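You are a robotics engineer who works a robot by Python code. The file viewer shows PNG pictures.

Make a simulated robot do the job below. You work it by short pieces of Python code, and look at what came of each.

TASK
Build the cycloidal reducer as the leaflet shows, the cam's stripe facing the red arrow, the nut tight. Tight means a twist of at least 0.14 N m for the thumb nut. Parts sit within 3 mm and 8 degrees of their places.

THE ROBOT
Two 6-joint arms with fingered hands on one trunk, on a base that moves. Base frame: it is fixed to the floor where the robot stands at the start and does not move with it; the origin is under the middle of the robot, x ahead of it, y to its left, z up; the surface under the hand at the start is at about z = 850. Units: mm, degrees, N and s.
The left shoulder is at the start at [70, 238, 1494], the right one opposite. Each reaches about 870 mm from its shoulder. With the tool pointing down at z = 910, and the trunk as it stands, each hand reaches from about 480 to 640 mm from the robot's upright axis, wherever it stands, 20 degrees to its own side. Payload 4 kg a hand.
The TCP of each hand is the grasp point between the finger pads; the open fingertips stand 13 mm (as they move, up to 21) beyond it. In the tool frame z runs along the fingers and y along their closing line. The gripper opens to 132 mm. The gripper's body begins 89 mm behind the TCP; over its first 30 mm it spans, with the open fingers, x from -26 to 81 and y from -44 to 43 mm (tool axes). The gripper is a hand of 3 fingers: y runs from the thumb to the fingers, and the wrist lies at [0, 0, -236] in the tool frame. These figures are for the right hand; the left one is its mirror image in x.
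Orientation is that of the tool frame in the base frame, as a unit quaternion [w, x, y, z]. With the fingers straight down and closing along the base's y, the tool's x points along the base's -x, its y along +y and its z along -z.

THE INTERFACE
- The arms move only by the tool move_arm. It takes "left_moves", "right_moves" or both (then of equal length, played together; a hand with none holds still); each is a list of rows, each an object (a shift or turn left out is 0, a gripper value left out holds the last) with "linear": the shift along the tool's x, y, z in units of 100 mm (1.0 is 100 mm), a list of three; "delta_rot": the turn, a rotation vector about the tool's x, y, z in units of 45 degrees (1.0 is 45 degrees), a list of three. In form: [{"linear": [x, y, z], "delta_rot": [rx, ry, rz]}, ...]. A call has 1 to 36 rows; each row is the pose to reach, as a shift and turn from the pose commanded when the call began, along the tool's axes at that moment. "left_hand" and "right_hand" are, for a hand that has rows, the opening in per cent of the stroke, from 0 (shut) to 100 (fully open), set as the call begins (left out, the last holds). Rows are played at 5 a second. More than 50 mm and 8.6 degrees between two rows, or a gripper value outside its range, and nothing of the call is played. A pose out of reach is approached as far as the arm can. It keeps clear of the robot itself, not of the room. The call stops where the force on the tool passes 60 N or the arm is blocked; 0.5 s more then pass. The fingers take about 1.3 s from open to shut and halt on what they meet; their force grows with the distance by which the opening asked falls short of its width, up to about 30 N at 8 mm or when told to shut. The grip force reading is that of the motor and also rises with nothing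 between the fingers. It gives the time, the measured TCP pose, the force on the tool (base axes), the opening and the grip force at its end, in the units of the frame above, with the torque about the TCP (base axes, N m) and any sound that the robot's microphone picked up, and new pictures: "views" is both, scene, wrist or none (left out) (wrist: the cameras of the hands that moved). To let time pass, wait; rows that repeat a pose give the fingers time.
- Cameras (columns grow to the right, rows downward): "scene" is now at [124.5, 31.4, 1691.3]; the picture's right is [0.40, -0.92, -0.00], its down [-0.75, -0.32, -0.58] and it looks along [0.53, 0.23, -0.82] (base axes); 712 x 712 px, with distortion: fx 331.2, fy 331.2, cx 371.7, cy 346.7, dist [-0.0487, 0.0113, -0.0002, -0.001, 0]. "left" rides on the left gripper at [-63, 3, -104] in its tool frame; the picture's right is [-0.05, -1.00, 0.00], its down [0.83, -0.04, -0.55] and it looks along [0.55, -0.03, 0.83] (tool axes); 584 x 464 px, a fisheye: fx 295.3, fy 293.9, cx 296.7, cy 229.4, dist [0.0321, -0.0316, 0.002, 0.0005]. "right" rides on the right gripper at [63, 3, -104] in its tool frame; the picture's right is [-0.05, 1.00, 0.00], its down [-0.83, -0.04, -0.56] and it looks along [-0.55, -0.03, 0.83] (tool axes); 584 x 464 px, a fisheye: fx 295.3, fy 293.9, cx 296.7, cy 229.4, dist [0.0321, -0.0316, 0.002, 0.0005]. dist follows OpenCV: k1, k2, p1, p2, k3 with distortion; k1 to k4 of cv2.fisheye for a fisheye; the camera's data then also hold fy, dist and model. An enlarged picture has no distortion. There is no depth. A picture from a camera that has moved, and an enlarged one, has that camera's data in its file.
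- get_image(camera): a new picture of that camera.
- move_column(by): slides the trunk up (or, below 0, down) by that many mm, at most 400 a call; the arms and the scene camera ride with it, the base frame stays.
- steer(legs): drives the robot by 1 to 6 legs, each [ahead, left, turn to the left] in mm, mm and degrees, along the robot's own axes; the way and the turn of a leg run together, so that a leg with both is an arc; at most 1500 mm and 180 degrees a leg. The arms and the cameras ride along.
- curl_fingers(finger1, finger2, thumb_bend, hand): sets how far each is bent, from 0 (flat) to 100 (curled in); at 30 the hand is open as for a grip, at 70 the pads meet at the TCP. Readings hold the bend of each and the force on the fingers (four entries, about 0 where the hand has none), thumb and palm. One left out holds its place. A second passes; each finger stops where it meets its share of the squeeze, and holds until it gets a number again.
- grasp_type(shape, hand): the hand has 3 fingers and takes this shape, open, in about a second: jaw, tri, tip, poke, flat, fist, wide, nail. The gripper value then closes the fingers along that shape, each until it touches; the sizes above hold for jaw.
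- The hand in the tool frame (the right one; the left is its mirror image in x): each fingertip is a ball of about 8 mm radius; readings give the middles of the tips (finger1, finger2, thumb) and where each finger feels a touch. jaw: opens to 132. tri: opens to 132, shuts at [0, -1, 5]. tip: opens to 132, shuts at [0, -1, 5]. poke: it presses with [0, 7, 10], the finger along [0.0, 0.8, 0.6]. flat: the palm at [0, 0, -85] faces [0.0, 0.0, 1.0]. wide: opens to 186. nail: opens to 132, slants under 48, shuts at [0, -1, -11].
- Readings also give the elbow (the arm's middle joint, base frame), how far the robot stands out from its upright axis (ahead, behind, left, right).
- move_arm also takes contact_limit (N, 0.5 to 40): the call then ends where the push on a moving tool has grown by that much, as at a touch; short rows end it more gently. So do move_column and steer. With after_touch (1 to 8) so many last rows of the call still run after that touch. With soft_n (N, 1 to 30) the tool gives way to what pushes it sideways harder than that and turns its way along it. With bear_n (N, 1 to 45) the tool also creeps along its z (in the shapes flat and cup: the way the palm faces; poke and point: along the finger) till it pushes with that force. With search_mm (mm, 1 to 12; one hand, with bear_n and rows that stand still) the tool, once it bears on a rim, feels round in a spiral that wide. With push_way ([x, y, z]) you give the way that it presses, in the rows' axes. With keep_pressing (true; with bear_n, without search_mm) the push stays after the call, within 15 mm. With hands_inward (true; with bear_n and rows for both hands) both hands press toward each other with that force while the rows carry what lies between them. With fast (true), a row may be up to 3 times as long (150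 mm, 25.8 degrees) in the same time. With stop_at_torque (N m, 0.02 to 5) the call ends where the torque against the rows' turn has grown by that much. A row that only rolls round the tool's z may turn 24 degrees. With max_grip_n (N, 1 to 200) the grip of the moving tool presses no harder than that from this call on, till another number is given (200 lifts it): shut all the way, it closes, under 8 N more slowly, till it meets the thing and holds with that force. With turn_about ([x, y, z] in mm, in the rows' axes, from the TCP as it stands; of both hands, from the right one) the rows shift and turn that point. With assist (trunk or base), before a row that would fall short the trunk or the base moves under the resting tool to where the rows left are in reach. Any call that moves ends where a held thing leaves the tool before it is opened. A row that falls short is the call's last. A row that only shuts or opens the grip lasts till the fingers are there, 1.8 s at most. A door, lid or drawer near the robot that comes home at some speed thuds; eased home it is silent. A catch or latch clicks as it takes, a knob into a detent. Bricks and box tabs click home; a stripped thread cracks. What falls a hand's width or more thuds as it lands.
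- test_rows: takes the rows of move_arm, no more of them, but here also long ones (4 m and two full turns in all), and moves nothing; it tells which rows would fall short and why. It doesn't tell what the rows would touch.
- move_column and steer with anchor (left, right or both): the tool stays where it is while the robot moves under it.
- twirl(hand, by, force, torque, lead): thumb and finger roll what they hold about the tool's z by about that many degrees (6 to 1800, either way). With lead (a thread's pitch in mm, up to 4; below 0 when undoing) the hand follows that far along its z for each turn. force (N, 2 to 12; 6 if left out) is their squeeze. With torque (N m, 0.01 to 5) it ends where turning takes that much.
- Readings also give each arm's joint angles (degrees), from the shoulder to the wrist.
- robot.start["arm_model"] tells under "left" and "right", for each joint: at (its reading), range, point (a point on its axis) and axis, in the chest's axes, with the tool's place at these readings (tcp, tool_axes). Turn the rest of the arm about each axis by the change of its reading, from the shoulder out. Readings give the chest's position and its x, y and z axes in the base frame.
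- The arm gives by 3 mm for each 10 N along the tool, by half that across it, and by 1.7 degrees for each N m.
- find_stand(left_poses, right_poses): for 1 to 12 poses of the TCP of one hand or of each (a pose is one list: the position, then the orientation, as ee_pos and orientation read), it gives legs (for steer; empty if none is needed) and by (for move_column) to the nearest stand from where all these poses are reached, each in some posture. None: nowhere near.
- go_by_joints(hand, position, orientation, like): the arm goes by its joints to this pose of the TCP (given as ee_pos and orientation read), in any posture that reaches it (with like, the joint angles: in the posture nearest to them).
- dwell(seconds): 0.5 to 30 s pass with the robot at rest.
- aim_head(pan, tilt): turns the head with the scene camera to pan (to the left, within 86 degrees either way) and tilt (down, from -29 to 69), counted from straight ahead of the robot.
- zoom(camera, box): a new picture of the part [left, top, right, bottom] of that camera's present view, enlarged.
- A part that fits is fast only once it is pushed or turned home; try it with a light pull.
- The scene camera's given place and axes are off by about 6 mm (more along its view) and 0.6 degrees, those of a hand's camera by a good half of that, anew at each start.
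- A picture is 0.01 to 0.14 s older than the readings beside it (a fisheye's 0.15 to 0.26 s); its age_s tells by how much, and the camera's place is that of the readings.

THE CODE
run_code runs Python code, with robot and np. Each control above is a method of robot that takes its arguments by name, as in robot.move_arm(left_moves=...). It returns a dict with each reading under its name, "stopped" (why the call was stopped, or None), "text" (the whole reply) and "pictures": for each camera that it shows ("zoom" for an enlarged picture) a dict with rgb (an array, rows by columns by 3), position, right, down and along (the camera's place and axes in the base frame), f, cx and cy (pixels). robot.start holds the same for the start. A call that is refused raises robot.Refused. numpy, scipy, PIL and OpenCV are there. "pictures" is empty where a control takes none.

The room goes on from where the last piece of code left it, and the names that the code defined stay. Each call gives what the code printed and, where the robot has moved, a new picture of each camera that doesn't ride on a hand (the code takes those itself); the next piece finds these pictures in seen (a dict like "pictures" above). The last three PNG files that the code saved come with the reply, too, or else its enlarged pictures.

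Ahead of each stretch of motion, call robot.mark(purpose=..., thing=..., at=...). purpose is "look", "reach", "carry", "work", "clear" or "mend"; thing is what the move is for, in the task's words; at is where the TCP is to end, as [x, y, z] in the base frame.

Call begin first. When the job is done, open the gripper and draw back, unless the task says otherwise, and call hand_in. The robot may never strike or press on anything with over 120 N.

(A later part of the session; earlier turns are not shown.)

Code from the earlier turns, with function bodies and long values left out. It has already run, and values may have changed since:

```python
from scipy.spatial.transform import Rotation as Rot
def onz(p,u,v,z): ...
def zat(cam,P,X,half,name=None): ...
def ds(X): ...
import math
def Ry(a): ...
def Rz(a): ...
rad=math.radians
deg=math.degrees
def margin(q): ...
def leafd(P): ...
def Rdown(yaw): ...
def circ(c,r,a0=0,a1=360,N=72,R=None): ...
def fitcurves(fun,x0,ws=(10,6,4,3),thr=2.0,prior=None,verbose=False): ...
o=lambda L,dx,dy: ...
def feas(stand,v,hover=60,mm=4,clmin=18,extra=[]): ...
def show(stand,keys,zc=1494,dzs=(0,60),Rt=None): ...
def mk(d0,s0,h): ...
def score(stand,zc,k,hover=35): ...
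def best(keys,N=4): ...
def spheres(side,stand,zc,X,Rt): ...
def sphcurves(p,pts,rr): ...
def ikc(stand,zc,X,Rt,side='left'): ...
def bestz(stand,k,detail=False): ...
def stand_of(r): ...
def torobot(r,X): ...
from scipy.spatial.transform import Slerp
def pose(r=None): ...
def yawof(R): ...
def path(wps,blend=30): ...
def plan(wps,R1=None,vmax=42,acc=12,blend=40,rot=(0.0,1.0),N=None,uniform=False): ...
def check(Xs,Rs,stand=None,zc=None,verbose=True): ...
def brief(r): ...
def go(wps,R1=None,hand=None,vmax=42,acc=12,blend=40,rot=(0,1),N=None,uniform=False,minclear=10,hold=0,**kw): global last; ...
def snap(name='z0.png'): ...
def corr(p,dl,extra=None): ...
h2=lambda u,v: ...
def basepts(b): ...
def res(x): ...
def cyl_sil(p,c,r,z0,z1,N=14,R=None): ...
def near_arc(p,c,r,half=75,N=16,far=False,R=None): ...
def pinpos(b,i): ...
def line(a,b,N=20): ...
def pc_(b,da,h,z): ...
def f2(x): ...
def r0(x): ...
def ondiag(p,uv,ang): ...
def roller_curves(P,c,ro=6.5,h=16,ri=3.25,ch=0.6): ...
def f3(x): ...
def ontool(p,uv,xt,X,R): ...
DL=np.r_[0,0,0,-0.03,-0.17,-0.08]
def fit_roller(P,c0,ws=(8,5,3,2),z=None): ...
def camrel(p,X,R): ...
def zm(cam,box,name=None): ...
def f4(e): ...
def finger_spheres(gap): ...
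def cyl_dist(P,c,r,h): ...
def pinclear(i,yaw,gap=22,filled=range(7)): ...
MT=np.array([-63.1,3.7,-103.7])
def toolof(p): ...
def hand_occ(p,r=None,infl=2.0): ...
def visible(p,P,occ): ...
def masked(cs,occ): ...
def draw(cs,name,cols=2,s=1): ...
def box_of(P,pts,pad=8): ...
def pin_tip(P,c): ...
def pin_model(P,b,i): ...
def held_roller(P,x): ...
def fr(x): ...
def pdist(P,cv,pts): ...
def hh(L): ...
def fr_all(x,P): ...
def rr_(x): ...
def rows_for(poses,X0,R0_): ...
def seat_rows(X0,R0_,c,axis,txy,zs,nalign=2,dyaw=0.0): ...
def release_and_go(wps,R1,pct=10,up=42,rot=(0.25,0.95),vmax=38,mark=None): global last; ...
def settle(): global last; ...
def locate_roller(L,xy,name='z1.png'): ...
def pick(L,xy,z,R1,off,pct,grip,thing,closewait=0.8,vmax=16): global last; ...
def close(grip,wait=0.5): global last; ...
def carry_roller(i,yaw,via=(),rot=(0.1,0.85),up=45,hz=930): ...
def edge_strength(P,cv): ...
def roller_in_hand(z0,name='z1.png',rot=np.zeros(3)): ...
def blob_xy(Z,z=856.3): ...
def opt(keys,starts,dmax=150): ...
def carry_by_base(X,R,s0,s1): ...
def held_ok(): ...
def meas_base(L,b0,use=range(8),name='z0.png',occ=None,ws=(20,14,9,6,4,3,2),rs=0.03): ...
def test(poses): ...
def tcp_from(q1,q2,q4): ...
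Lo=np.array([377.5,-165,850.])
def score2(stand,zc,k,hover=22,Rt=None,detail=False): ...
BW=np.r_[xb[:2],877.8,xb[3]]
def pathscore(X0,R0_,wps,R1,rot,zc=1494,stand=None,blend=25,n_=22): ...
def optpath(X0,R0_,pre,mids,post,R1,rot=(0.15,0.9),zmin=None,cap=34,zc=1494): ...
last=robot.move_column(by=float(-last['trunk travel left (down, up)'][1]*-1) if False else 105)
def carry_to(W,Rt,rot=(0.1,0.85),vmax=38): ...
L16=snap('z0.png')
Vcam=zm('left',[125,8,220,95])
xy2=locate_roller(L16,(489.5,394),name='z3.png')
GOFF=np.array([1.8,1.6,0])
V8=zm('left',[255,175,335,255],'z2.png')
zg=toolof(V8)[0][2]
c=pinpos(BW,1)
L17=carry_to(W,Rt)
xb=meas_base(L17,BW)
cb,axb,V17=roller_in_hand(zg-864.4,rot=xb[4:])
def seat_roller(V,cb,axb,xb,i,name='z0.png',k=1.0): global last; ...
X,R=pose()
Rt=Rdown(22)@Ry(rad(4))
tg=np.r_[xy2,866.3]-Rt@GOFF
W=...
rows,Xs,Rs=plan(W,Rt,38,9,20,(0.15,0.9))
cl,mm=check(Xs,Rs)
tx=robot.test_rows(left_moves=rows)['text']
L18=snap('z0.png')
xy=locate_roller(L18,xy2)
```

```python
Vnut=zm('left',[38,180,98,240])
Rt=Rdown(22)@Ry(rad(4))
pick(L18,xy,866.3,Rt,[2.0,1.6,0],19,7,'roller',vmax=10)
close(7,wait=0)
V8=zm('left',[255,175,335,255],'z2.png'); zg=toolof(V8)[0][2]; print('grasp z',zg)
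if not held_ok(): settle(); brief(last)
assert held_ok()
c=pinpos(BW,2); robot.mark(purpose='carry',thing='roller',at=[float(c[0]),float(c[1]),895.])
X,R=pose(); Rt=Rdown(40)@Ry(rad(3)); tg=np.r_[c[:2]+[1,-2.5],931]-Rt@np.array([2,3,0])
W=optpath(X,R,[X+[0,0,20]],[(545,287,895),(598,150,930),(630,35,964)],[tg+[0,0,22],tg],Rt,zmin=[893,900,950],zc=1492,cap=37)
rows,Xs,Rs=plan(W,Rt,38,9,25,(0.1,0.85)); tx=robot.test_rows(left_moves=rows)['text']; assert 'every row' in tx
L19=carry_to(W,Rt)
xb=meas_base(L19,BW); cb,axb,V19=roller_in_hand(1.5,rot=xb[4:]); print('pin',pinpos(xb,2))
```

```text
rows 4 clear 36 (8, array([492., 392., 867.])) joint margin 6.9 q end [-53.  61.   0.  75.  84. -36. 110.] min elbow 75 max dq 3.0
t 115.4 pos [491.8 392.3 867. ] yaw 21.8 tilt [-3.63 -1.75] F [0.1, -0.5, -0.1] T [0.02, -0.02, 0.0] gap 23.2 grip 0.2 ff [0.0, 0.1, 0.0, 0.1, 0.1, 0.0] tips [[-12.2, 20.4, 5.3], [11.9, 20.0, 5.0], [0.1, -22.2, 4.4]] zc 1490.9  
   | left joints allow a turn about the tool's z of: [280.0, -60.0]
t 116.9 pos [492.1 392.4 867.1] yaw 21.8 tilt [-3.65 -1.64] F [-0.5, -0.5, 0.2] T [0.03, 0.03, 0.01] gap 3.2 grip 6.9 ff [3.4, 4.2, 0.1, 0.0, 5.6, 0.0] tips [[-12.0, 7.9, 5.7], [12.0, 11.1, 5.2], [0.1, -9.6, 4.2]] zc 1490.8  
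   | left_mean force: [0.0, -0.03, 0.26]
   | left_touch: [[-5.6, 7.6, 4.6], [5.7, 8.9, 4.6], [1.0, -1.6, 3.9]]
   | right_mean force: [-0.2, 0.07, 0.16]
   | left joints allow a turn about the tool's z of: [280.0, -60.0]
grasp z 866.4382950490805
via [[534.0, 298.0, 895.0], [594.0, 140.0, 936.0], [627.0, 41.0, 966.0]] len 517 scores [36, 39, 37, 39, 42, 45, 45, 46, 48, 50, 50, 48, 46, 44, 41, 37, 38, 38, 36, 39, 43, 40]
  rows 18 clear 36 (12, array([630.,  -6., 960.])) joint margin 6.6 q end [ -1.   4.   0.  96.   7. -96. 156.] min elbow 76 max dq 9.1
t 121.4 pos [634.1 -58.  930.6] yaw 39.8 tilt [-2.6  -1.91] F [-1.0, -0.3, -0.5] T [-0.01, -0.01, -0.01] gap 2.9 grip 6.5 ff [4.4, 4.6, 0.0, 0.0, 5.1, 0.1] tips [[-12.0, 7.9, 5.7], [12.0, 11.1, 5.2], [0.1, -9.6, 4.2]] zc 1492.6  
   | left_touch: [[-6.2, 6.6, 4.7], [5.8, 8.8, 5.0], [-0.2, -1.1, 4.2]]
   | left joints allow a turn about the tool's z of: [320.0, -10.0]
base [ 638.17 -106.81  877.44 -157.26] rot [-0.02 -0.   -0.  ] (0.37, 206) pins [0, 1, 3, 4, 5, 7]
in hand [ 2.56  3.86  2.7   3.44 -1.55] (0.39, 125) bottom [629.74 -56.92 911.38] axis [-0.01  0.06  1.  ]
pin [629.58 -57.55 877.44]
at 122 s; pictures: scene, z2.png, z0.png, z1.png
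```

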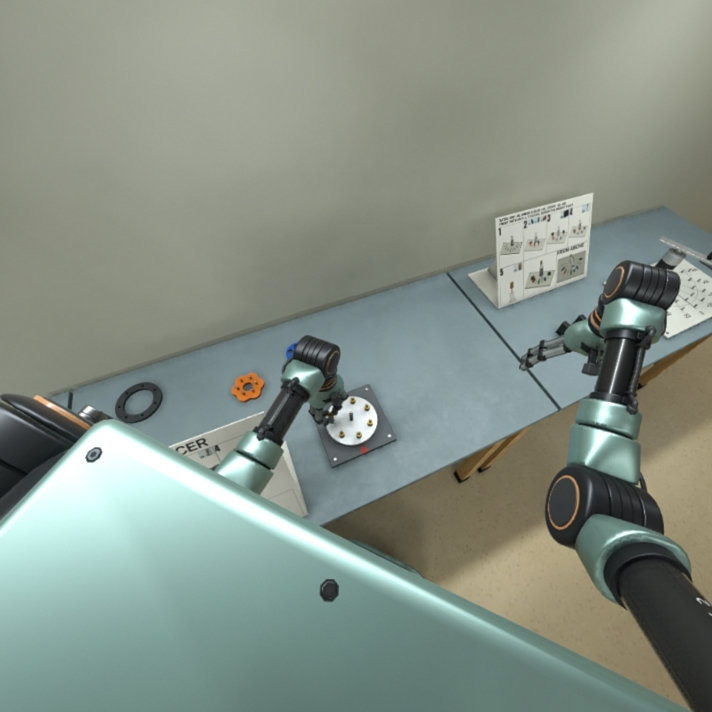

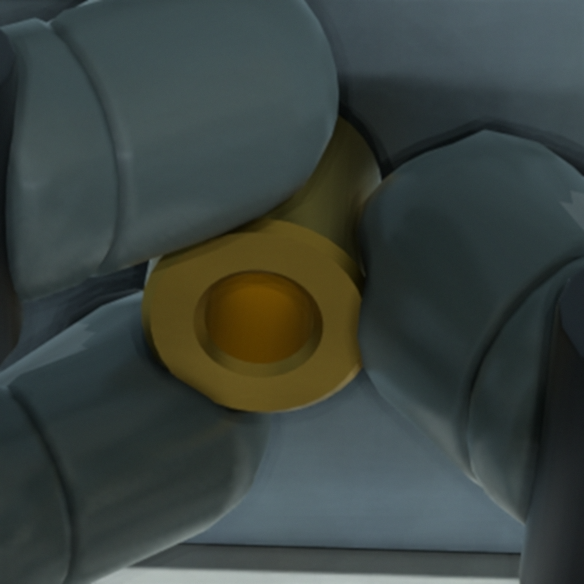

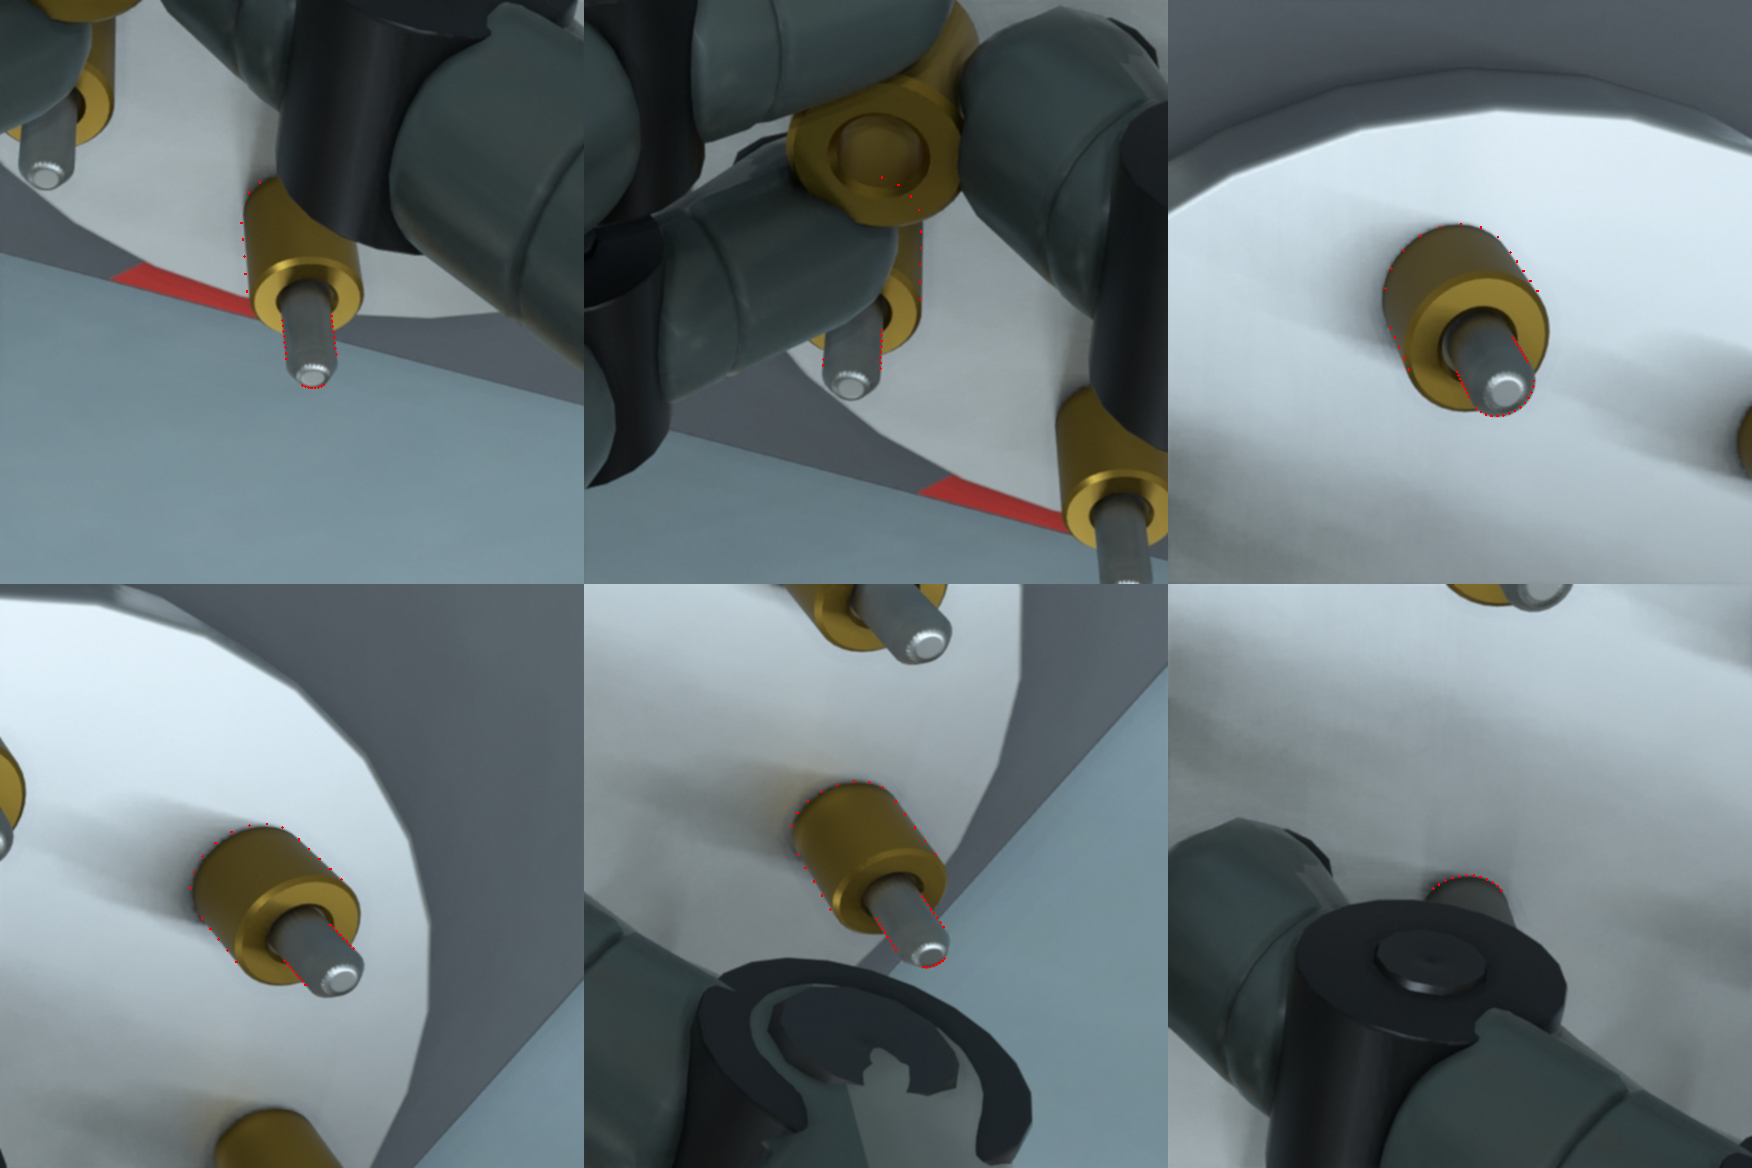

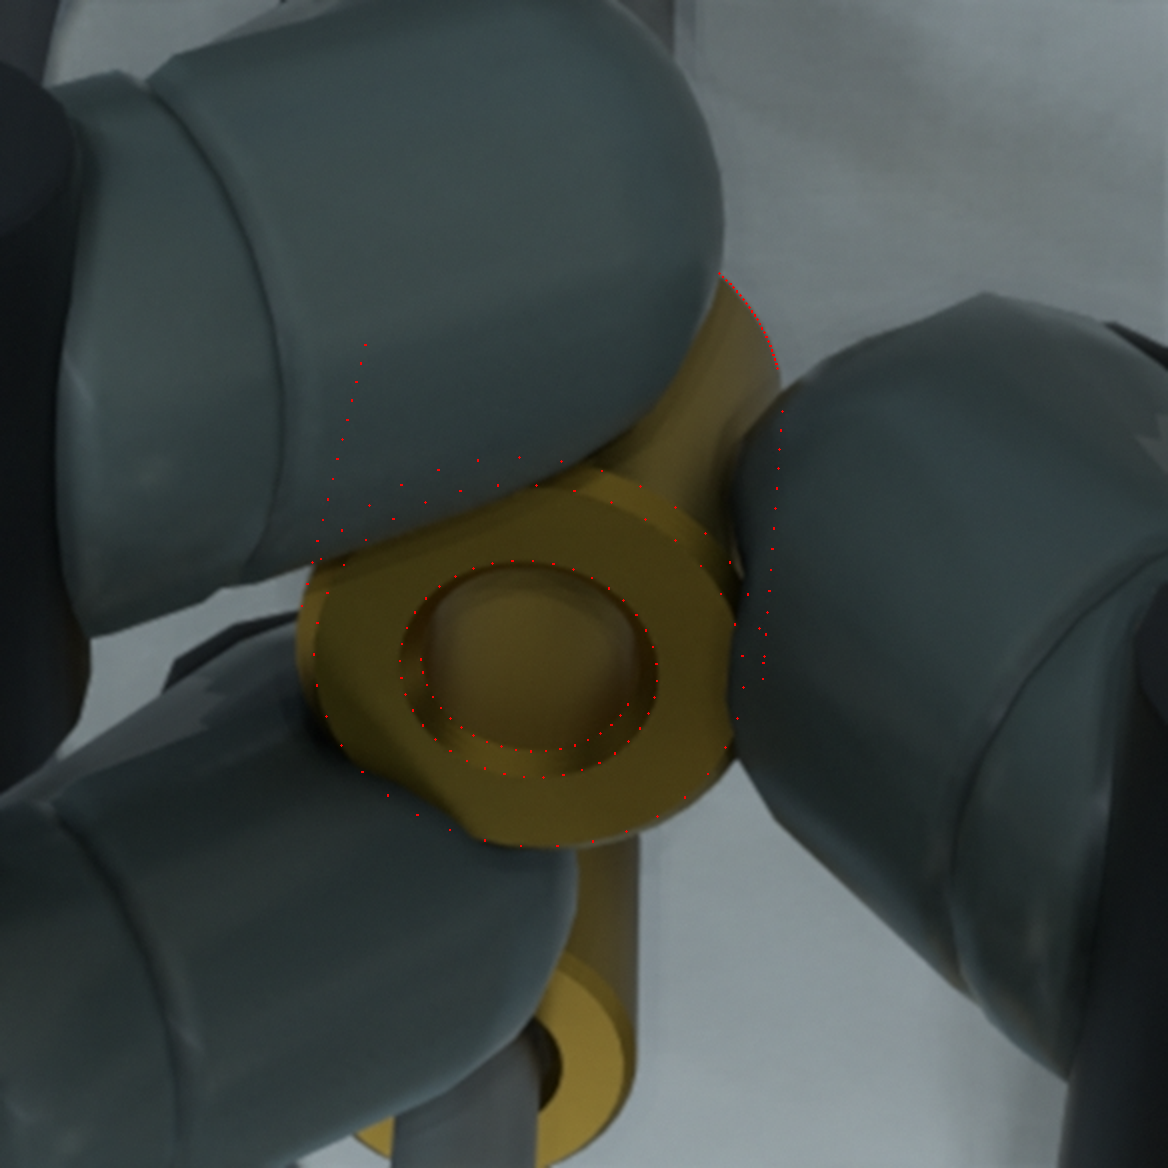

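```python
def seat_roller(V,cb,axb,xb,i,name='z0.png',k=1.0):
    global last
    X,R=toolof(V); pp=pinpos(xb,i); zb=xb[2]; h0=cb[2]-zb
    ax=np.r_[axb[:2]*k,0]; ax[2]=math.sqrt(1-ax@ax)
    zs=[zb+h for h in (h0-0.8,h0-1.8,30.4,28.4,25.8,21.3,16.3,11.3,6.7,3.2,1.2,0,-0.6)]
    rows,poses=seat_rows(X,R,cb,ax,pp[:2],zs); cl,mm=check([p[0] for p in poses],[p[1] for p in poses]); assert cl>8 and mm>0.7
    assert 'every row' in robot.test_rows(left_moves=rows)['text']
    last=robot.move_arm(left_moves=rows,contact_limit=3); brief(last)
    V=zm('left',[235,155,355,275],name); print('expected TCP',poses[-2][0],'got',toolof(V)[0])
seat_roller(V19,cb,axb,xb,2,k=0.8)
# cam model from the two earlier views
def cam_curves(P,x,ZB=848.0):
    cx,cy,ph,e,rd,td,rt,ht,ri=x; c=np.array([cx,cy,ZB]); dc=c+e*np.array([math.cos(rad(ph)),math.sin(rad(ph)),0]); ch=0.55
    return [(P,circ(c+[0,0,ht],rt-ch,N=50)),(P,circ(c+[0,0,ht],ri+ch,N=40)),(P,near_arc(P,c+[0,0,ht-ch],ri,80,16,True)),(P,near_arc(P,c+[0,0,ht-ch],rt,80,20,True)),(P,near_arc(P,dc+[0,0,0.4],rd,80,24)),(P,near_arc(P,dc+[0,0,td-0.4],rd,100,24)),(P,near_arc(P,c+[0,0,td],rt,70,16))]+[(P,l) for l in cyl_sil(P,c,rt,td+3,ht-3)]
Pc=corr(Vcam,DL); c0=onz(Pc,241,296,884); print(c0, onz(Pc,335,415,857),onz(Pc,317,472,857))
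xc,q=fitcurves(lambda x:cam_curves(Pc,x),[c0[0],c0[1],162,3.8,13.6,9,7.9,36,5.25],ws=(14,9,6,4,3,2),thr=1.0); print(xc,q); draw(cam_curves(Pc,xc),'z1.png',1,2)
```

```text
rows 13 clear 35 (12, array([634., -59., 896.])) joint margin 11.8 q end [  1.   2.   0.  87.   3. -91. 155.] min elbow 87 max dq 2.2
t 124.8 pos [634.3 -60.6 896.5] yaw 39.9 tilt [-3.06  0.72] F [0.1, 0.0, 0.0] T [0.03, -0.02, -0.01] gap 2.7 grip 7.0 ff [5.1, 5.1, 0.0, 0.0, 5.3, 0.0] tips [[-12.0, 7.9, 5.7], [12.0, 11.1, 5.2], [0.1, -9.6, 4.2]] zc 1492.7  
   | left_touch: [[-5.7, 5.9, 5.0], [5.7, 8.8, 5.3], [0.3, -2.4, 4.2]]
   | left joints allow a turn about the tool's z of: [320.0, -10.0]
expected TCP [634.12 -58.7  896.35] got [634.55 -60.21 895.69]
[540.4  531.57 884.  ] [530.45 534.84 857.  ] [524.03 536.72 857.  ]
[539.81 532.38 170.97   3.38  14.05   9.38   8.61  34.38   4.77] (0.35, 206)
at 125 s; pictures: scene, z0.png, z1.png
```

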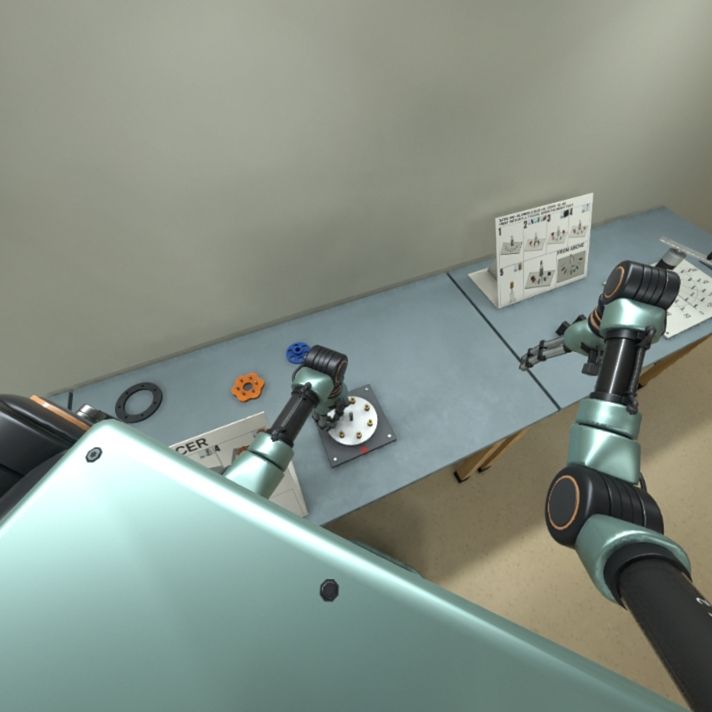

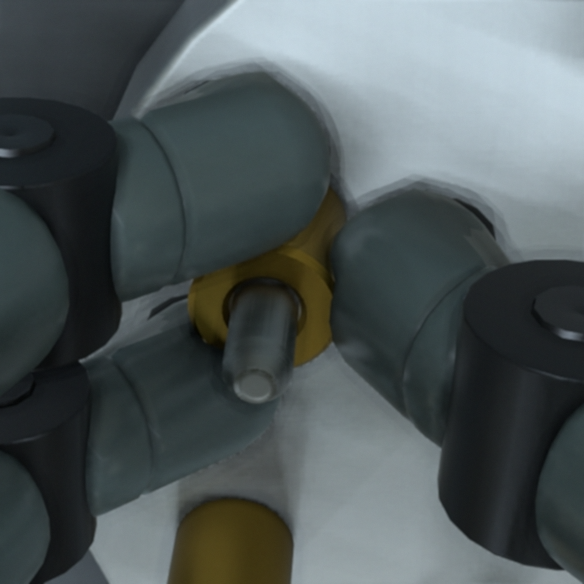

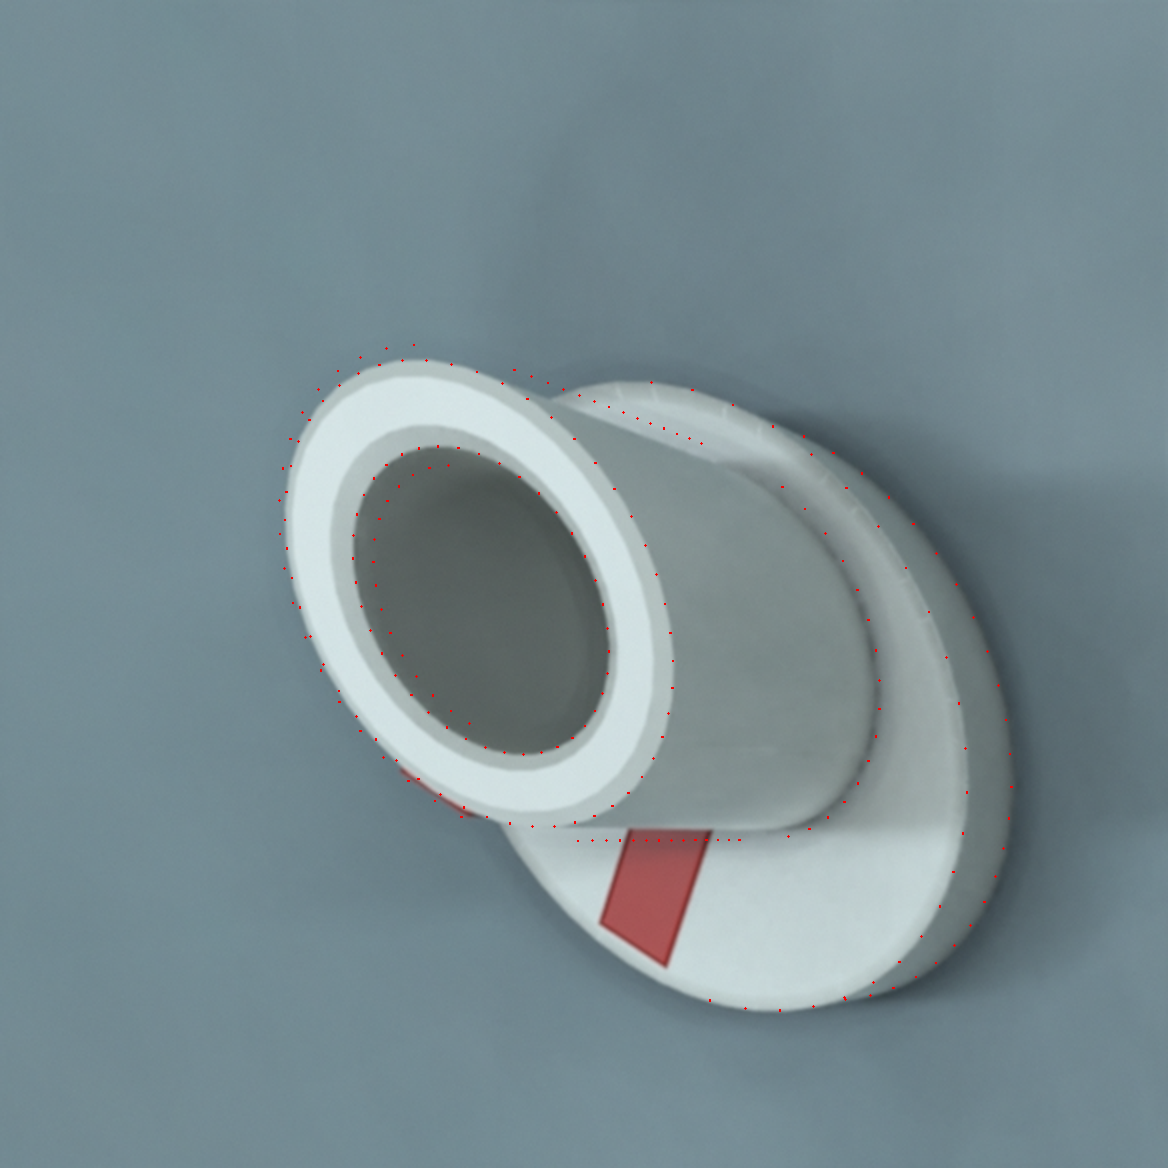

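```python
filled=list(range(7))
def cam_curves(P,c,ph,dims,R=np.eye(3),stripe=True):
    e,rd,td,rt,ht,ri,ch=dims; c=np.array(c,float); z=R[:,2]; u=R@np.array([math.cos(rad(ph)),math.sin(rad(ph)),0]); v=np.cross(z,u); dc=c+e*u
    cs=[(P,circ(c+ht*z,rt-ch,N=40,R=R)),(P,circ(c+ht*z,ri+ch,N=30,R=R)),(P,circ(c+(ht-ch)*z,ri,N=30,R=R)),(P,circ(c+(ht-ch)*z,rt,N=40,R=R)),(P,near_arc(P,dc+0.5*z,rd,80,24,False,R)),(P,near_arc(P,dc+(td-0.5)*z,rd,110,30,False,R)),(P,near_arc(P,c+td*z,rt,70,12,False,R))]+[(P,l) for l in cyl_sil(P,c,rt,td+3,ht-3,10,R)]
    if stripe: cs+=[(P,line(c+td*z+u*10.5+v*s*1.95,c+td*z+u*15.5+v*s*1.95,12)) for s in (-1,1)]
    return cs
f=lambda x:cam_curves(Pc,[x[0],x[1],848],x[2],x[3:])
xc,q=fitcurves(f,[539.85,532.35,164,3.4,14.0,9.3,8.0,35,5.3,0.7],ws=(4,3,3,2,2),thr=0.8); print(xc,q); draw(f(xc),'z1.png',1,2)
CAMD=xc[3:].copy()
```

```text
[539.88 531.89 164.08   3.54  14.04   9.89   7.99  36.     5.27   0.6 ] (0.2, 250)
at 125 s; pictures: z1.png
```

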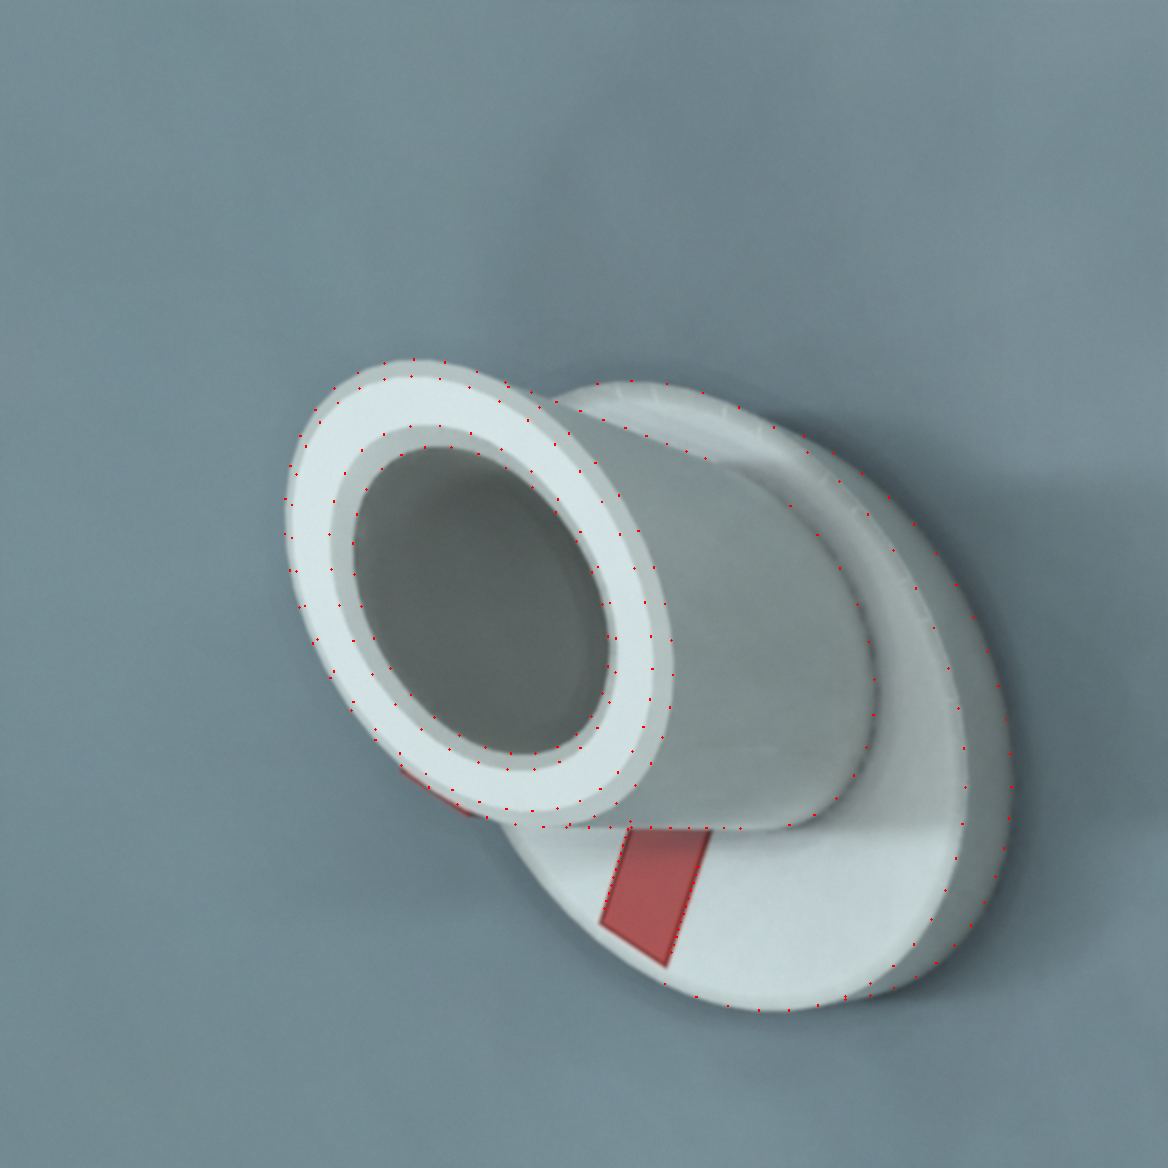

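```python
def orient_seq(R0_,R1,u,dyaw=None):
    y0=yawof(R0_); y1=yawof(R1); dy=(y1-y0+180)%360-180
    if dyaw is not None: dy+=360*round((dyaw-dy)/360)
    A=Rz(-rad(y0))@R0_; B=Rz(-rad(y1))@R1; Ts=Slerp([0,1],Rot.from_matrix([A,B]))(u).as_matrix()
    return np.array([Rz(rad(y0+dy*uu))@Tm for uu,Tm in zip(u,Ts)]),math.hypot(dy,deg(np.linalg.norm(Rot.from_matrix(A.T@B).as_rotvec())))
def rows_for(poses,X0,R0_):
    rows=[]; prev=np.zeros(3)
    for X,R in poses:
        v=np.degrees(Rot.from_matrix(R0_.T@R).as_rotvec()); a=np.linalg.norm(v)
        if a>90:
            alt=v*(a-360)/a
            if np.linalg.norm(alt-prev)<np.linalg.norm(v-prev): v=alt
        prev=v; rows.append({'linear':[float(x) for x in R0_.T@(X-X0)/100],'delta_rot':[float(x) for x in v/45]})
    return rows
DY=[None]
def plan(wps,R1=None,vmax=42,acc=12,blend=40,rot=(0.0,1.0),N=None,uniform=False):
    X0,R0_=pose(); R1=R0_ if R1 is None else R1
    pts,L=path([X0]+list(wps),blend); D=L[-1]; _,ang=orient_seq(R0_,R1,np.array([0,1.]),DY[0])
    n_=1
    while True:
        k=np.arange(n_); v=np.minimum(np.minimum(k+0.7,n_-1-k+0.5)*acc,vmax)
        if v.sum()>=D:
            s=np.cumsum(v)/v.sum(); u=np.clip((s-rot[0])/(rot[1]-rot[0]),0,1)
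            if np.max(np.diff(np.r_[0,u]))*ang<8.3: break
        n_+=1
    Xs=np.stack([np.interp(s*D,L,pts[:,j]) for j in range(3)],1); Rs,_=orient_seq(R0_,R1,u,DY[0])
    return rows_for(list(zip(Xs,Rs)),X0,R0_),Xs,Rs
def pathscore(X0,R0_,wps,R1,rot,zc=1494,stand=None,blend=25,n_=22):
    pts,L=path([X0]+list(wps),blend); s=np.linspace(0,1,n_); Xs=np.stack([np.interp(s*L[-1],L,pts[:,j]) for j in range(3)],1)
    Rs,_=orient_seq(R0_,R1,np.clip((s-rot[0])/(rot[1]-rot[0]),0,1),DY[0]); cs=[]
    for X,R in zip(Xs,Rs):
        r=ikc(stand or stand_of(last),zc,X,R)
        if r is None: cs.append(-60); continue
        m=margin(r[0]); cam=X+R@MT
        cs.append(min(r[1],m.min()*7,(r[0][3]-24)*3,(80-r[0][1])*3,leafd(X)[0]-45,leafd(cam)[0]-30,gusd(cam)-28))
    return np.array(cs),L[-1]
def gusd(P):
    q=ds(P); a=np.array([560,850.]); b=np.array([505,1065.]); p=q[[0,2]]; tt=np.clip((p-a)@(b-a)/((b-a)@(b-a)),0,1); w=p-(a+tt*(b-a)); dd=np.linalg.norm(w)*(1 if w[0]>0 else 0)
    return min(math.hypot(dd,q[1]-171),math.hypot(dd,q[1]+82))
cur=stand_of(last)
for z in (878,882,912): r=ikc(cur,1492,(540,532,z),Rdown(-155)); print(z,np.round(r[0]),round(r[1]))
X,R=pose(); Rt=Rdown(-155); DY[0]=-195; tg=np.array([539.9,531.9,879])-Rt@GOFF; rot=(0.07,0.99)
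W=optpath(X,R,[X+[0,0,48]],[(640,30,968),(625,168,945),(585,350,915)],[tg+[0,0,32]],Rt,zmin=[950,905,911],zc=1492,cap=37,rot=rot)
rows,Xs,Rs=plan(W,Rt,38,9,20,rot); cl,mm=check(Xs,Rs); print(robot.test_rows(left_moves=rows)['text']); print(np.round(Xs[:8]),[round(yawof(r)) for r in Rs[:8]])
```

```text
878 [ -20.   55.    0.   24.   97.  -51. -115.] 83
882 [ -23.   56.    0.   27.   98.  -51. -113.] 87
912 [ -39.   63.    0.   42.  109.  -47. -105.] 111
via [[623.0, 26.0, 958.0], [627.0, 318.0, 922.0], [627.0, 383.0, 915.0]] len 661 scores [36, 43, 41, 38, 37, 37, 42, 51, 64, 75, 75, 61, 51, 44, 41, 41, 39, 37, 37, 41, 46, 53]
  rows 30 clear 37 (25, array([623.,  51., 955.])) joint margin 11.6 q end [ -39.   62.    0.   42.  109.  -46. -106.] min elbow 42 max dq 14.9
every row is in reach
left fingertips at the last pose, as now bent (base frame): [[527.0, 520.0, 908.0], [550.0, 528.0, 908.0], [530.0, 541.0, 909.0]]
[[634. -61. 901.]
 [634. -61. 911.]
 [634. -60. 927.]
 [633. -49. 945.]
 [630. -24. 950.]
 [626.   1. 954.]
 [624.  26. 957.]
 [623.  51. 955.]] [40, 40, 40, 38, 30, 21, 13, 5]
at 125 s; pictures: scene
```

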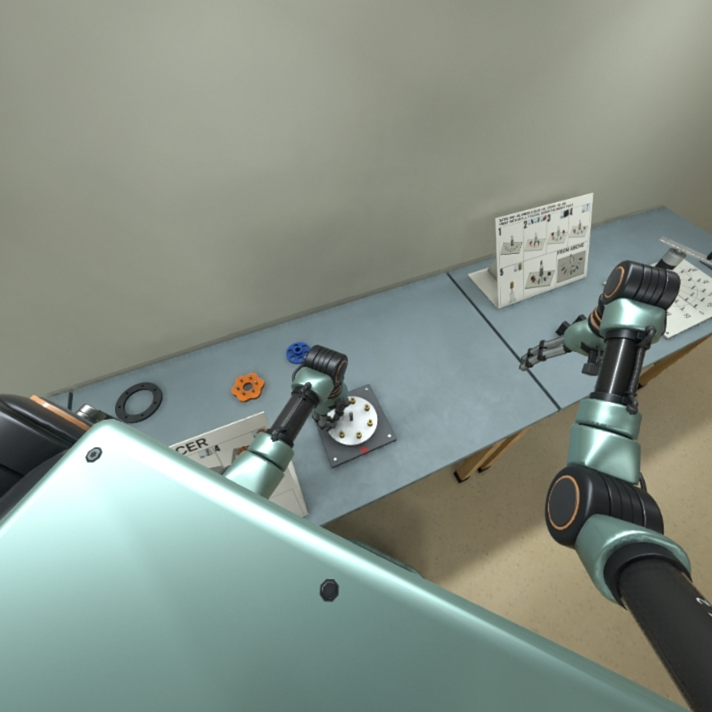

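```python
print(robot.test_rows(left_moves=rows+rows_for([(tg-[0,0,3],Rt)],X,R))['text'].split('\n')[0])
release_and_go(W[1:],Rt,pct=12,up=48,rot=rot,mark=('roller','cam',tg)); DY[0]=None
settle(); L20=snap('z0.png')
def fit_cam(L,c0,ph0,zb=848,name='z1.png',half=45):
    Z=zat('left',corr(L,DL),np.r_[c0[:2],zb+20],half); P=corr(Z,DL); occ=hand_occ(L,infl=0.5)
    def g(x): return cam_curves(P,[x[0],x[1],zb],x[2],CAMD)
    sc=lambda a,b:sum(edge_strength(P,c[1]).sum() for c in g([a,b,ph0])[:4])
    _,a,b=max((sc(c0[0]+a,c0[1]+b),c0[0]+a,c0[1]+b) for a in np.arange(-6,6.1,0.3) for b in np.arange(-6,6.1,0.3))
    ms=[m[2] for m in masked(g([a,b,ph0]),occ)]
    f=lambda x:[(c[0],c[1],m) for c,m in zip(cam_curves(P,[x[0],x[1],x[3]],x[2],CAMD),ms)]
    x,q=fitcurves(f,[a,b,ph0,zb],ws=(4,3,3,2),thr=0.8,prior=lambda x:[(x[3]-zb)/0.15]); draw(f(x),name,1,2); print('cam',x,q); return x
xcam=fit_cam(L20,xc[:2],164.1)
```

```text
left hand would fall short: row 31 (row 31: joint 3, 6 at its end (1 is at the shoulder); short by 6.0 mm and 58.0 degrees; another posture of the arm reaches the last pose; with assist the robot looks for a place from which the rows are in reach)
  rows 30 clear 37 (25, array([623.,  51., 955.])) joint margin 11.6 q end [ -39.   62.    0.   42.  109.  -46. -106.] min elbow 42 max dq 14.9
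t 125.9 pos [634.2 -60.7 896.6] yaw 39.9 tilt [-3.02  0.61] F [0.4, -0.3, 1.1] T [0.02, 0.0, 0.03] gap 15.4 grip 0.1 ff [0.0, 0.1, 0.1, 0.0, 0.8, 0.0] tips [[-11.6, 16.6, 5.8], [12.0, 16.1, 4.9], [0.2, -17.0, 4.0]] zc 1492.7  
   | left_mean force: [0.25, 0.11, 0.28]
   | left_touch: [-, -, [-5.5, -18.2, 14.7]]
   | right_mean force: [0.06, -0.02, -0.36]
   | left joints allow a turn about the tool's z of: [320.0, -10.0]
t 133.1 pos [532.8 532.1 913. ] yaw -154.7 tilt [0.09 0.14] F [-0.2, 1.2, 0.0] T [0.03, 0.01, -0.02] gap 15.0 grip 0.0 ff [0.1, 0.0, 0.0, 0.0, 0.1, 0.0] tips [[-12.0, 16.2, 4.7], [12.0, 16.1, 4.9], [0.2, -17.0, 4.0]] zc 1492.3  
   | left joints allow a turn about the tool's z of: [60.0, -270.0]
cam [540.7  536.08 163.49 847.17] (0.41, 247)
at 134 s; pictures: scene, z0.png, z1.png
```

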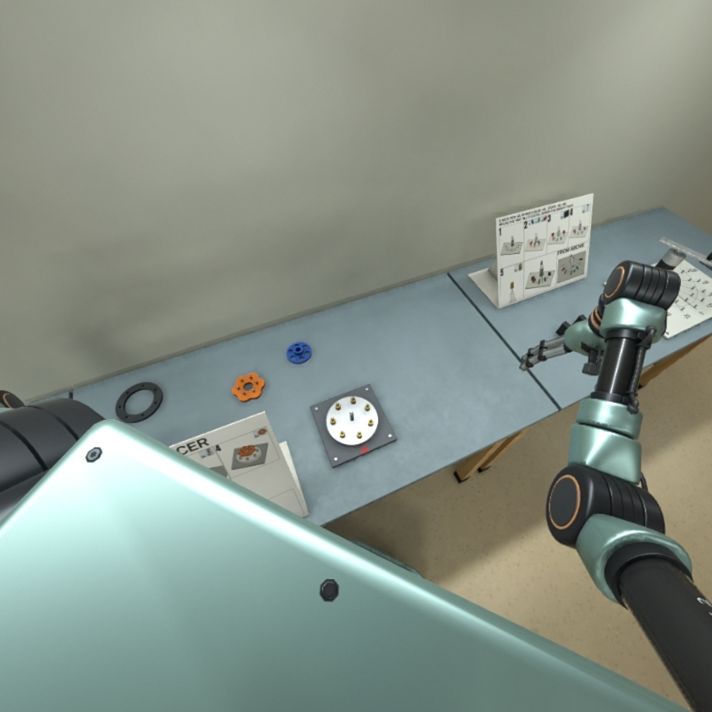

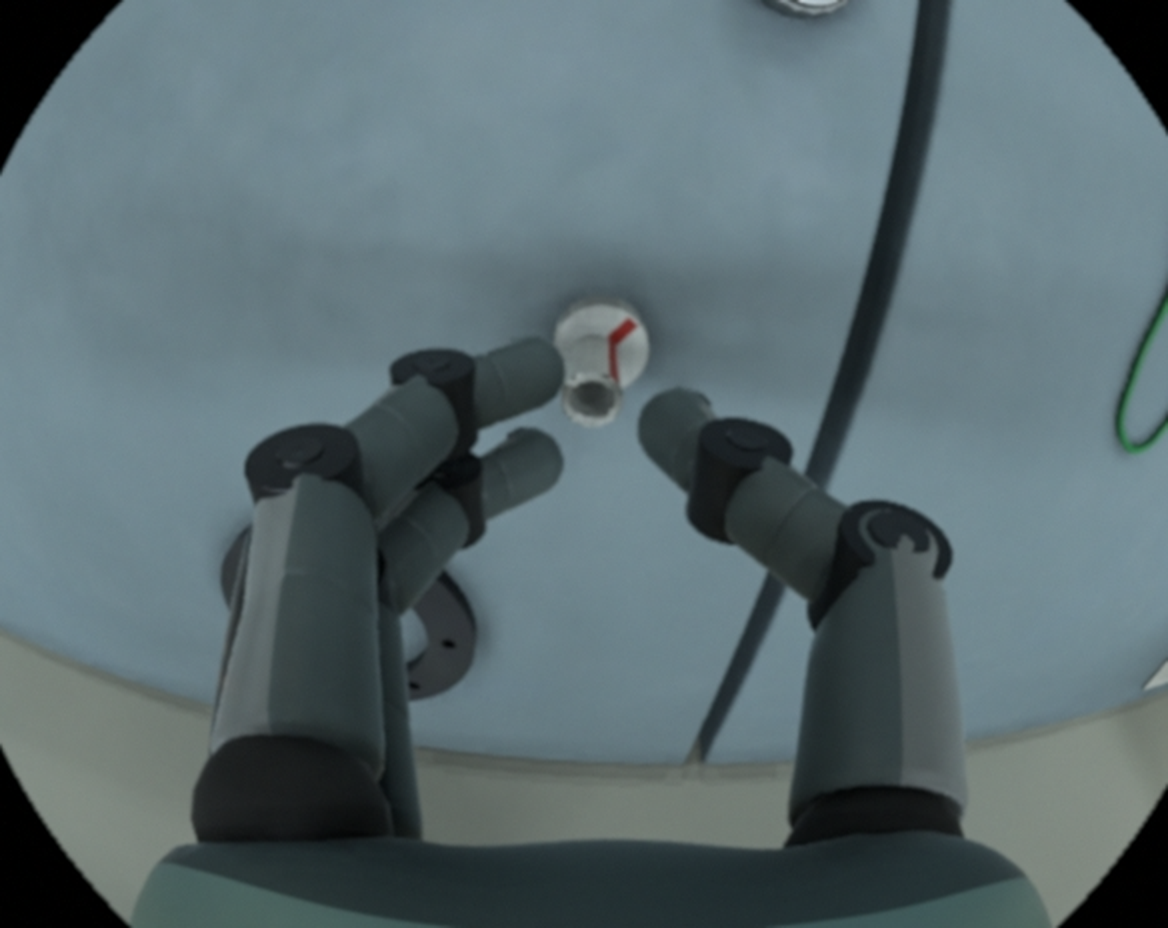

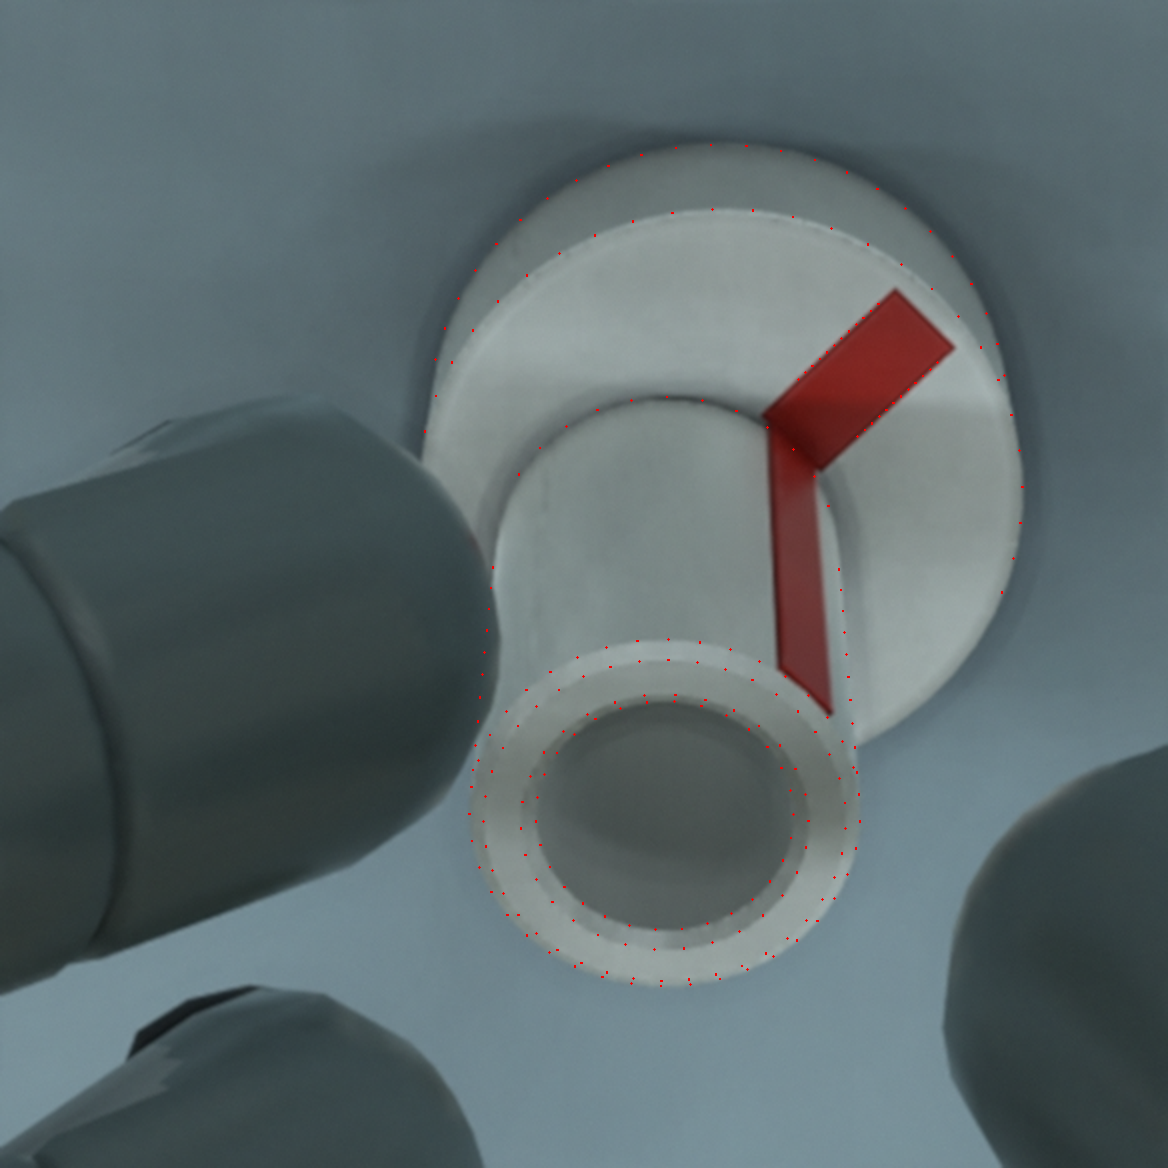

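```python
Xc,Rc=toolof(L20); Xr,Rr_=pose(); print(Xc,Xr,last['left_joint angles'])
Rt=Rdown(-155); tg=np.r_[xcam[:2],878.5]-Rt@np.array([1.5,1.5,0]); t2=tg+(Xr-Xc); print(tg,t2)
for dz in (0,-3,-6): print(dz,robot.test_rows(left_moves=rows_for([(t2+[0,0,dz],Rt)],Xr,Rr_))['text'].split('\n')[0], ikc(stand_of(last),1492,t2+[0,0,dz],Rt))
```

```text
[533.47 533.39 912.11] [533. 532. 913.] [-42.1, 63.2, 0.0, 43.4, 111.1, -45.0, -105.7]
[538.71 536.81 878.5 ] [538.24 535.42 879.39]
0 every row is in reach (array([ -18.65,   55.14,    0.  ,   21.77,   97.04,  -51.57, -116.69]), np.float64(83.28900666786514), 12, array([ 406.19,  321.85, 1309.17]))
-3 every row is in reach (array([ -15.05,   54.41,    0.  ,   17.7 ,   95.57,  -52.09, -119.18]), np.float64(80.81829071872619), 12, array([ 414.89,  315.22, 1304.47]))
-6 left hand would fall short: row 1 (row 1: the arm is stretched; short by 4.0 mm and 0.0 degrees; the last pose is in reach with the trunk moved by -50.0 mm; with assist the robot looks for a place from which the rows are in reach) None
at 134 s; pictures: scene
```

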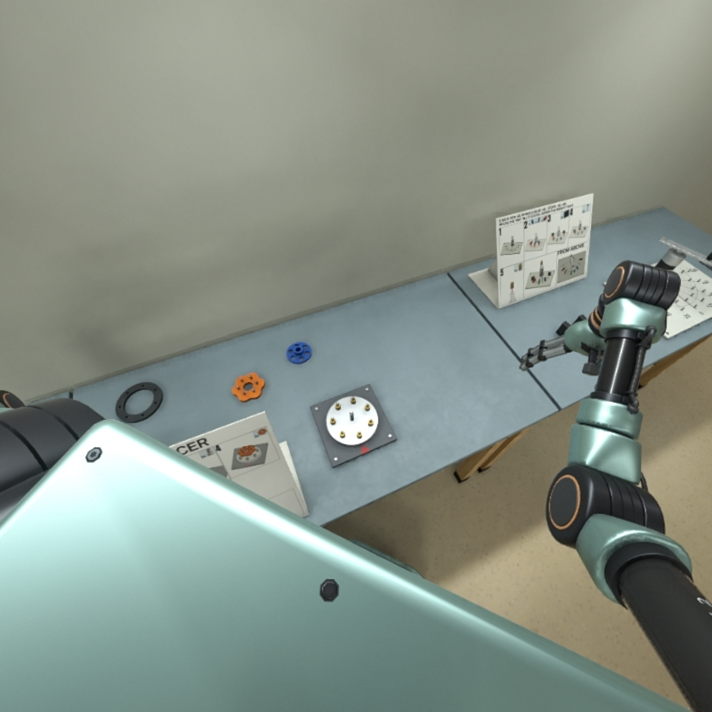

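```python
pick(L20,xcam[:2],880.0,Rt,[1.5,1.5,0],22,7,'cam',vmax=10)
close(7,wait=0.5)
V21=zm('left',[240,140,360,260],'z0.png'); zg=toolof(V21)[0][2]; print(zg)
```

```text
rows 5 clear 85 (12, array([538., 535., 881.])) joint margin 21.1 q end [ -20.   55.    0.   23.   98.  -51. -116.] min elbow 23 max dq 6.2
t 134.9 pos [539.5 535.5 879.6] yaw -154.7 tilt [0.11 0.03] F [-0.1, -0.3, 0.3] T [0.01, 0.0, -0.03] gap 27.9 grip 0.1 ff [0.0, 0.0, 0.1, 0.1, 0.0, 0.1] tips [[-11.7, 21.8, 4.9], [11.9, 22.0, 6.3], [0.3, -22.9, 4.3]] zc 1494.1  
   | left joints allow a turn about the tool's z of: [50.0, -300.0]
t 136.3 pos [540.2 535.7 881.3] yaw -154.8 tilt [0. 0.] F [0.2, 0.0, -0.6] T [0.0, 0.03, 0.01] gap 6.7 grip 6.9 ff [2.8, 3.2, 0.0, 0.0, 5.3, 0.0] tips [[-12.5, 11.7, 5.6], [12.1, 9.8, 5.2], [0.2, -11.9, 3.5]] zc 1494.0  
   | left_mean force: [-0.04, -0.16, 0.0]
   | left_touch: [[-5.7, 8.3, 5.3], [7.1, 5.5, 4.6], [-0.6, -4.9, 4.1]]
   | right_mean force: [-0.18, 0.1, -0.11]
   | left joints allow a turn about the tool's z of: [50.0, -300.0]
t 136.8 pos [540.2 535.5 881.3] yaw -154.8 tilt [0. 0.] F [0.0, -1.0, 0.1] T [-0.05, -0.02, 0.01] gap 6.7 grip 6.5 ff [2.7, 3.4, 0.1, 0.0, 5.5, 0.0] tips [[-12.5, 11.7, 5.6], [12.1, 9.8, 5.2], [0.2, -11.9, 3.5]] zc 1494.1  
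   | left_mean force: [-0.16, 0.12, -0.08]
   | left_touch: [[-6.4, 8.3, 5.0], [6.8, 6.2, 4.7], [-0.6, -4.4, 3.9]]
   | right_mean force: [-0.1, -0.09, 0.23]
881.5349916239272
at 137 s; pictures: scene, z0.png
```

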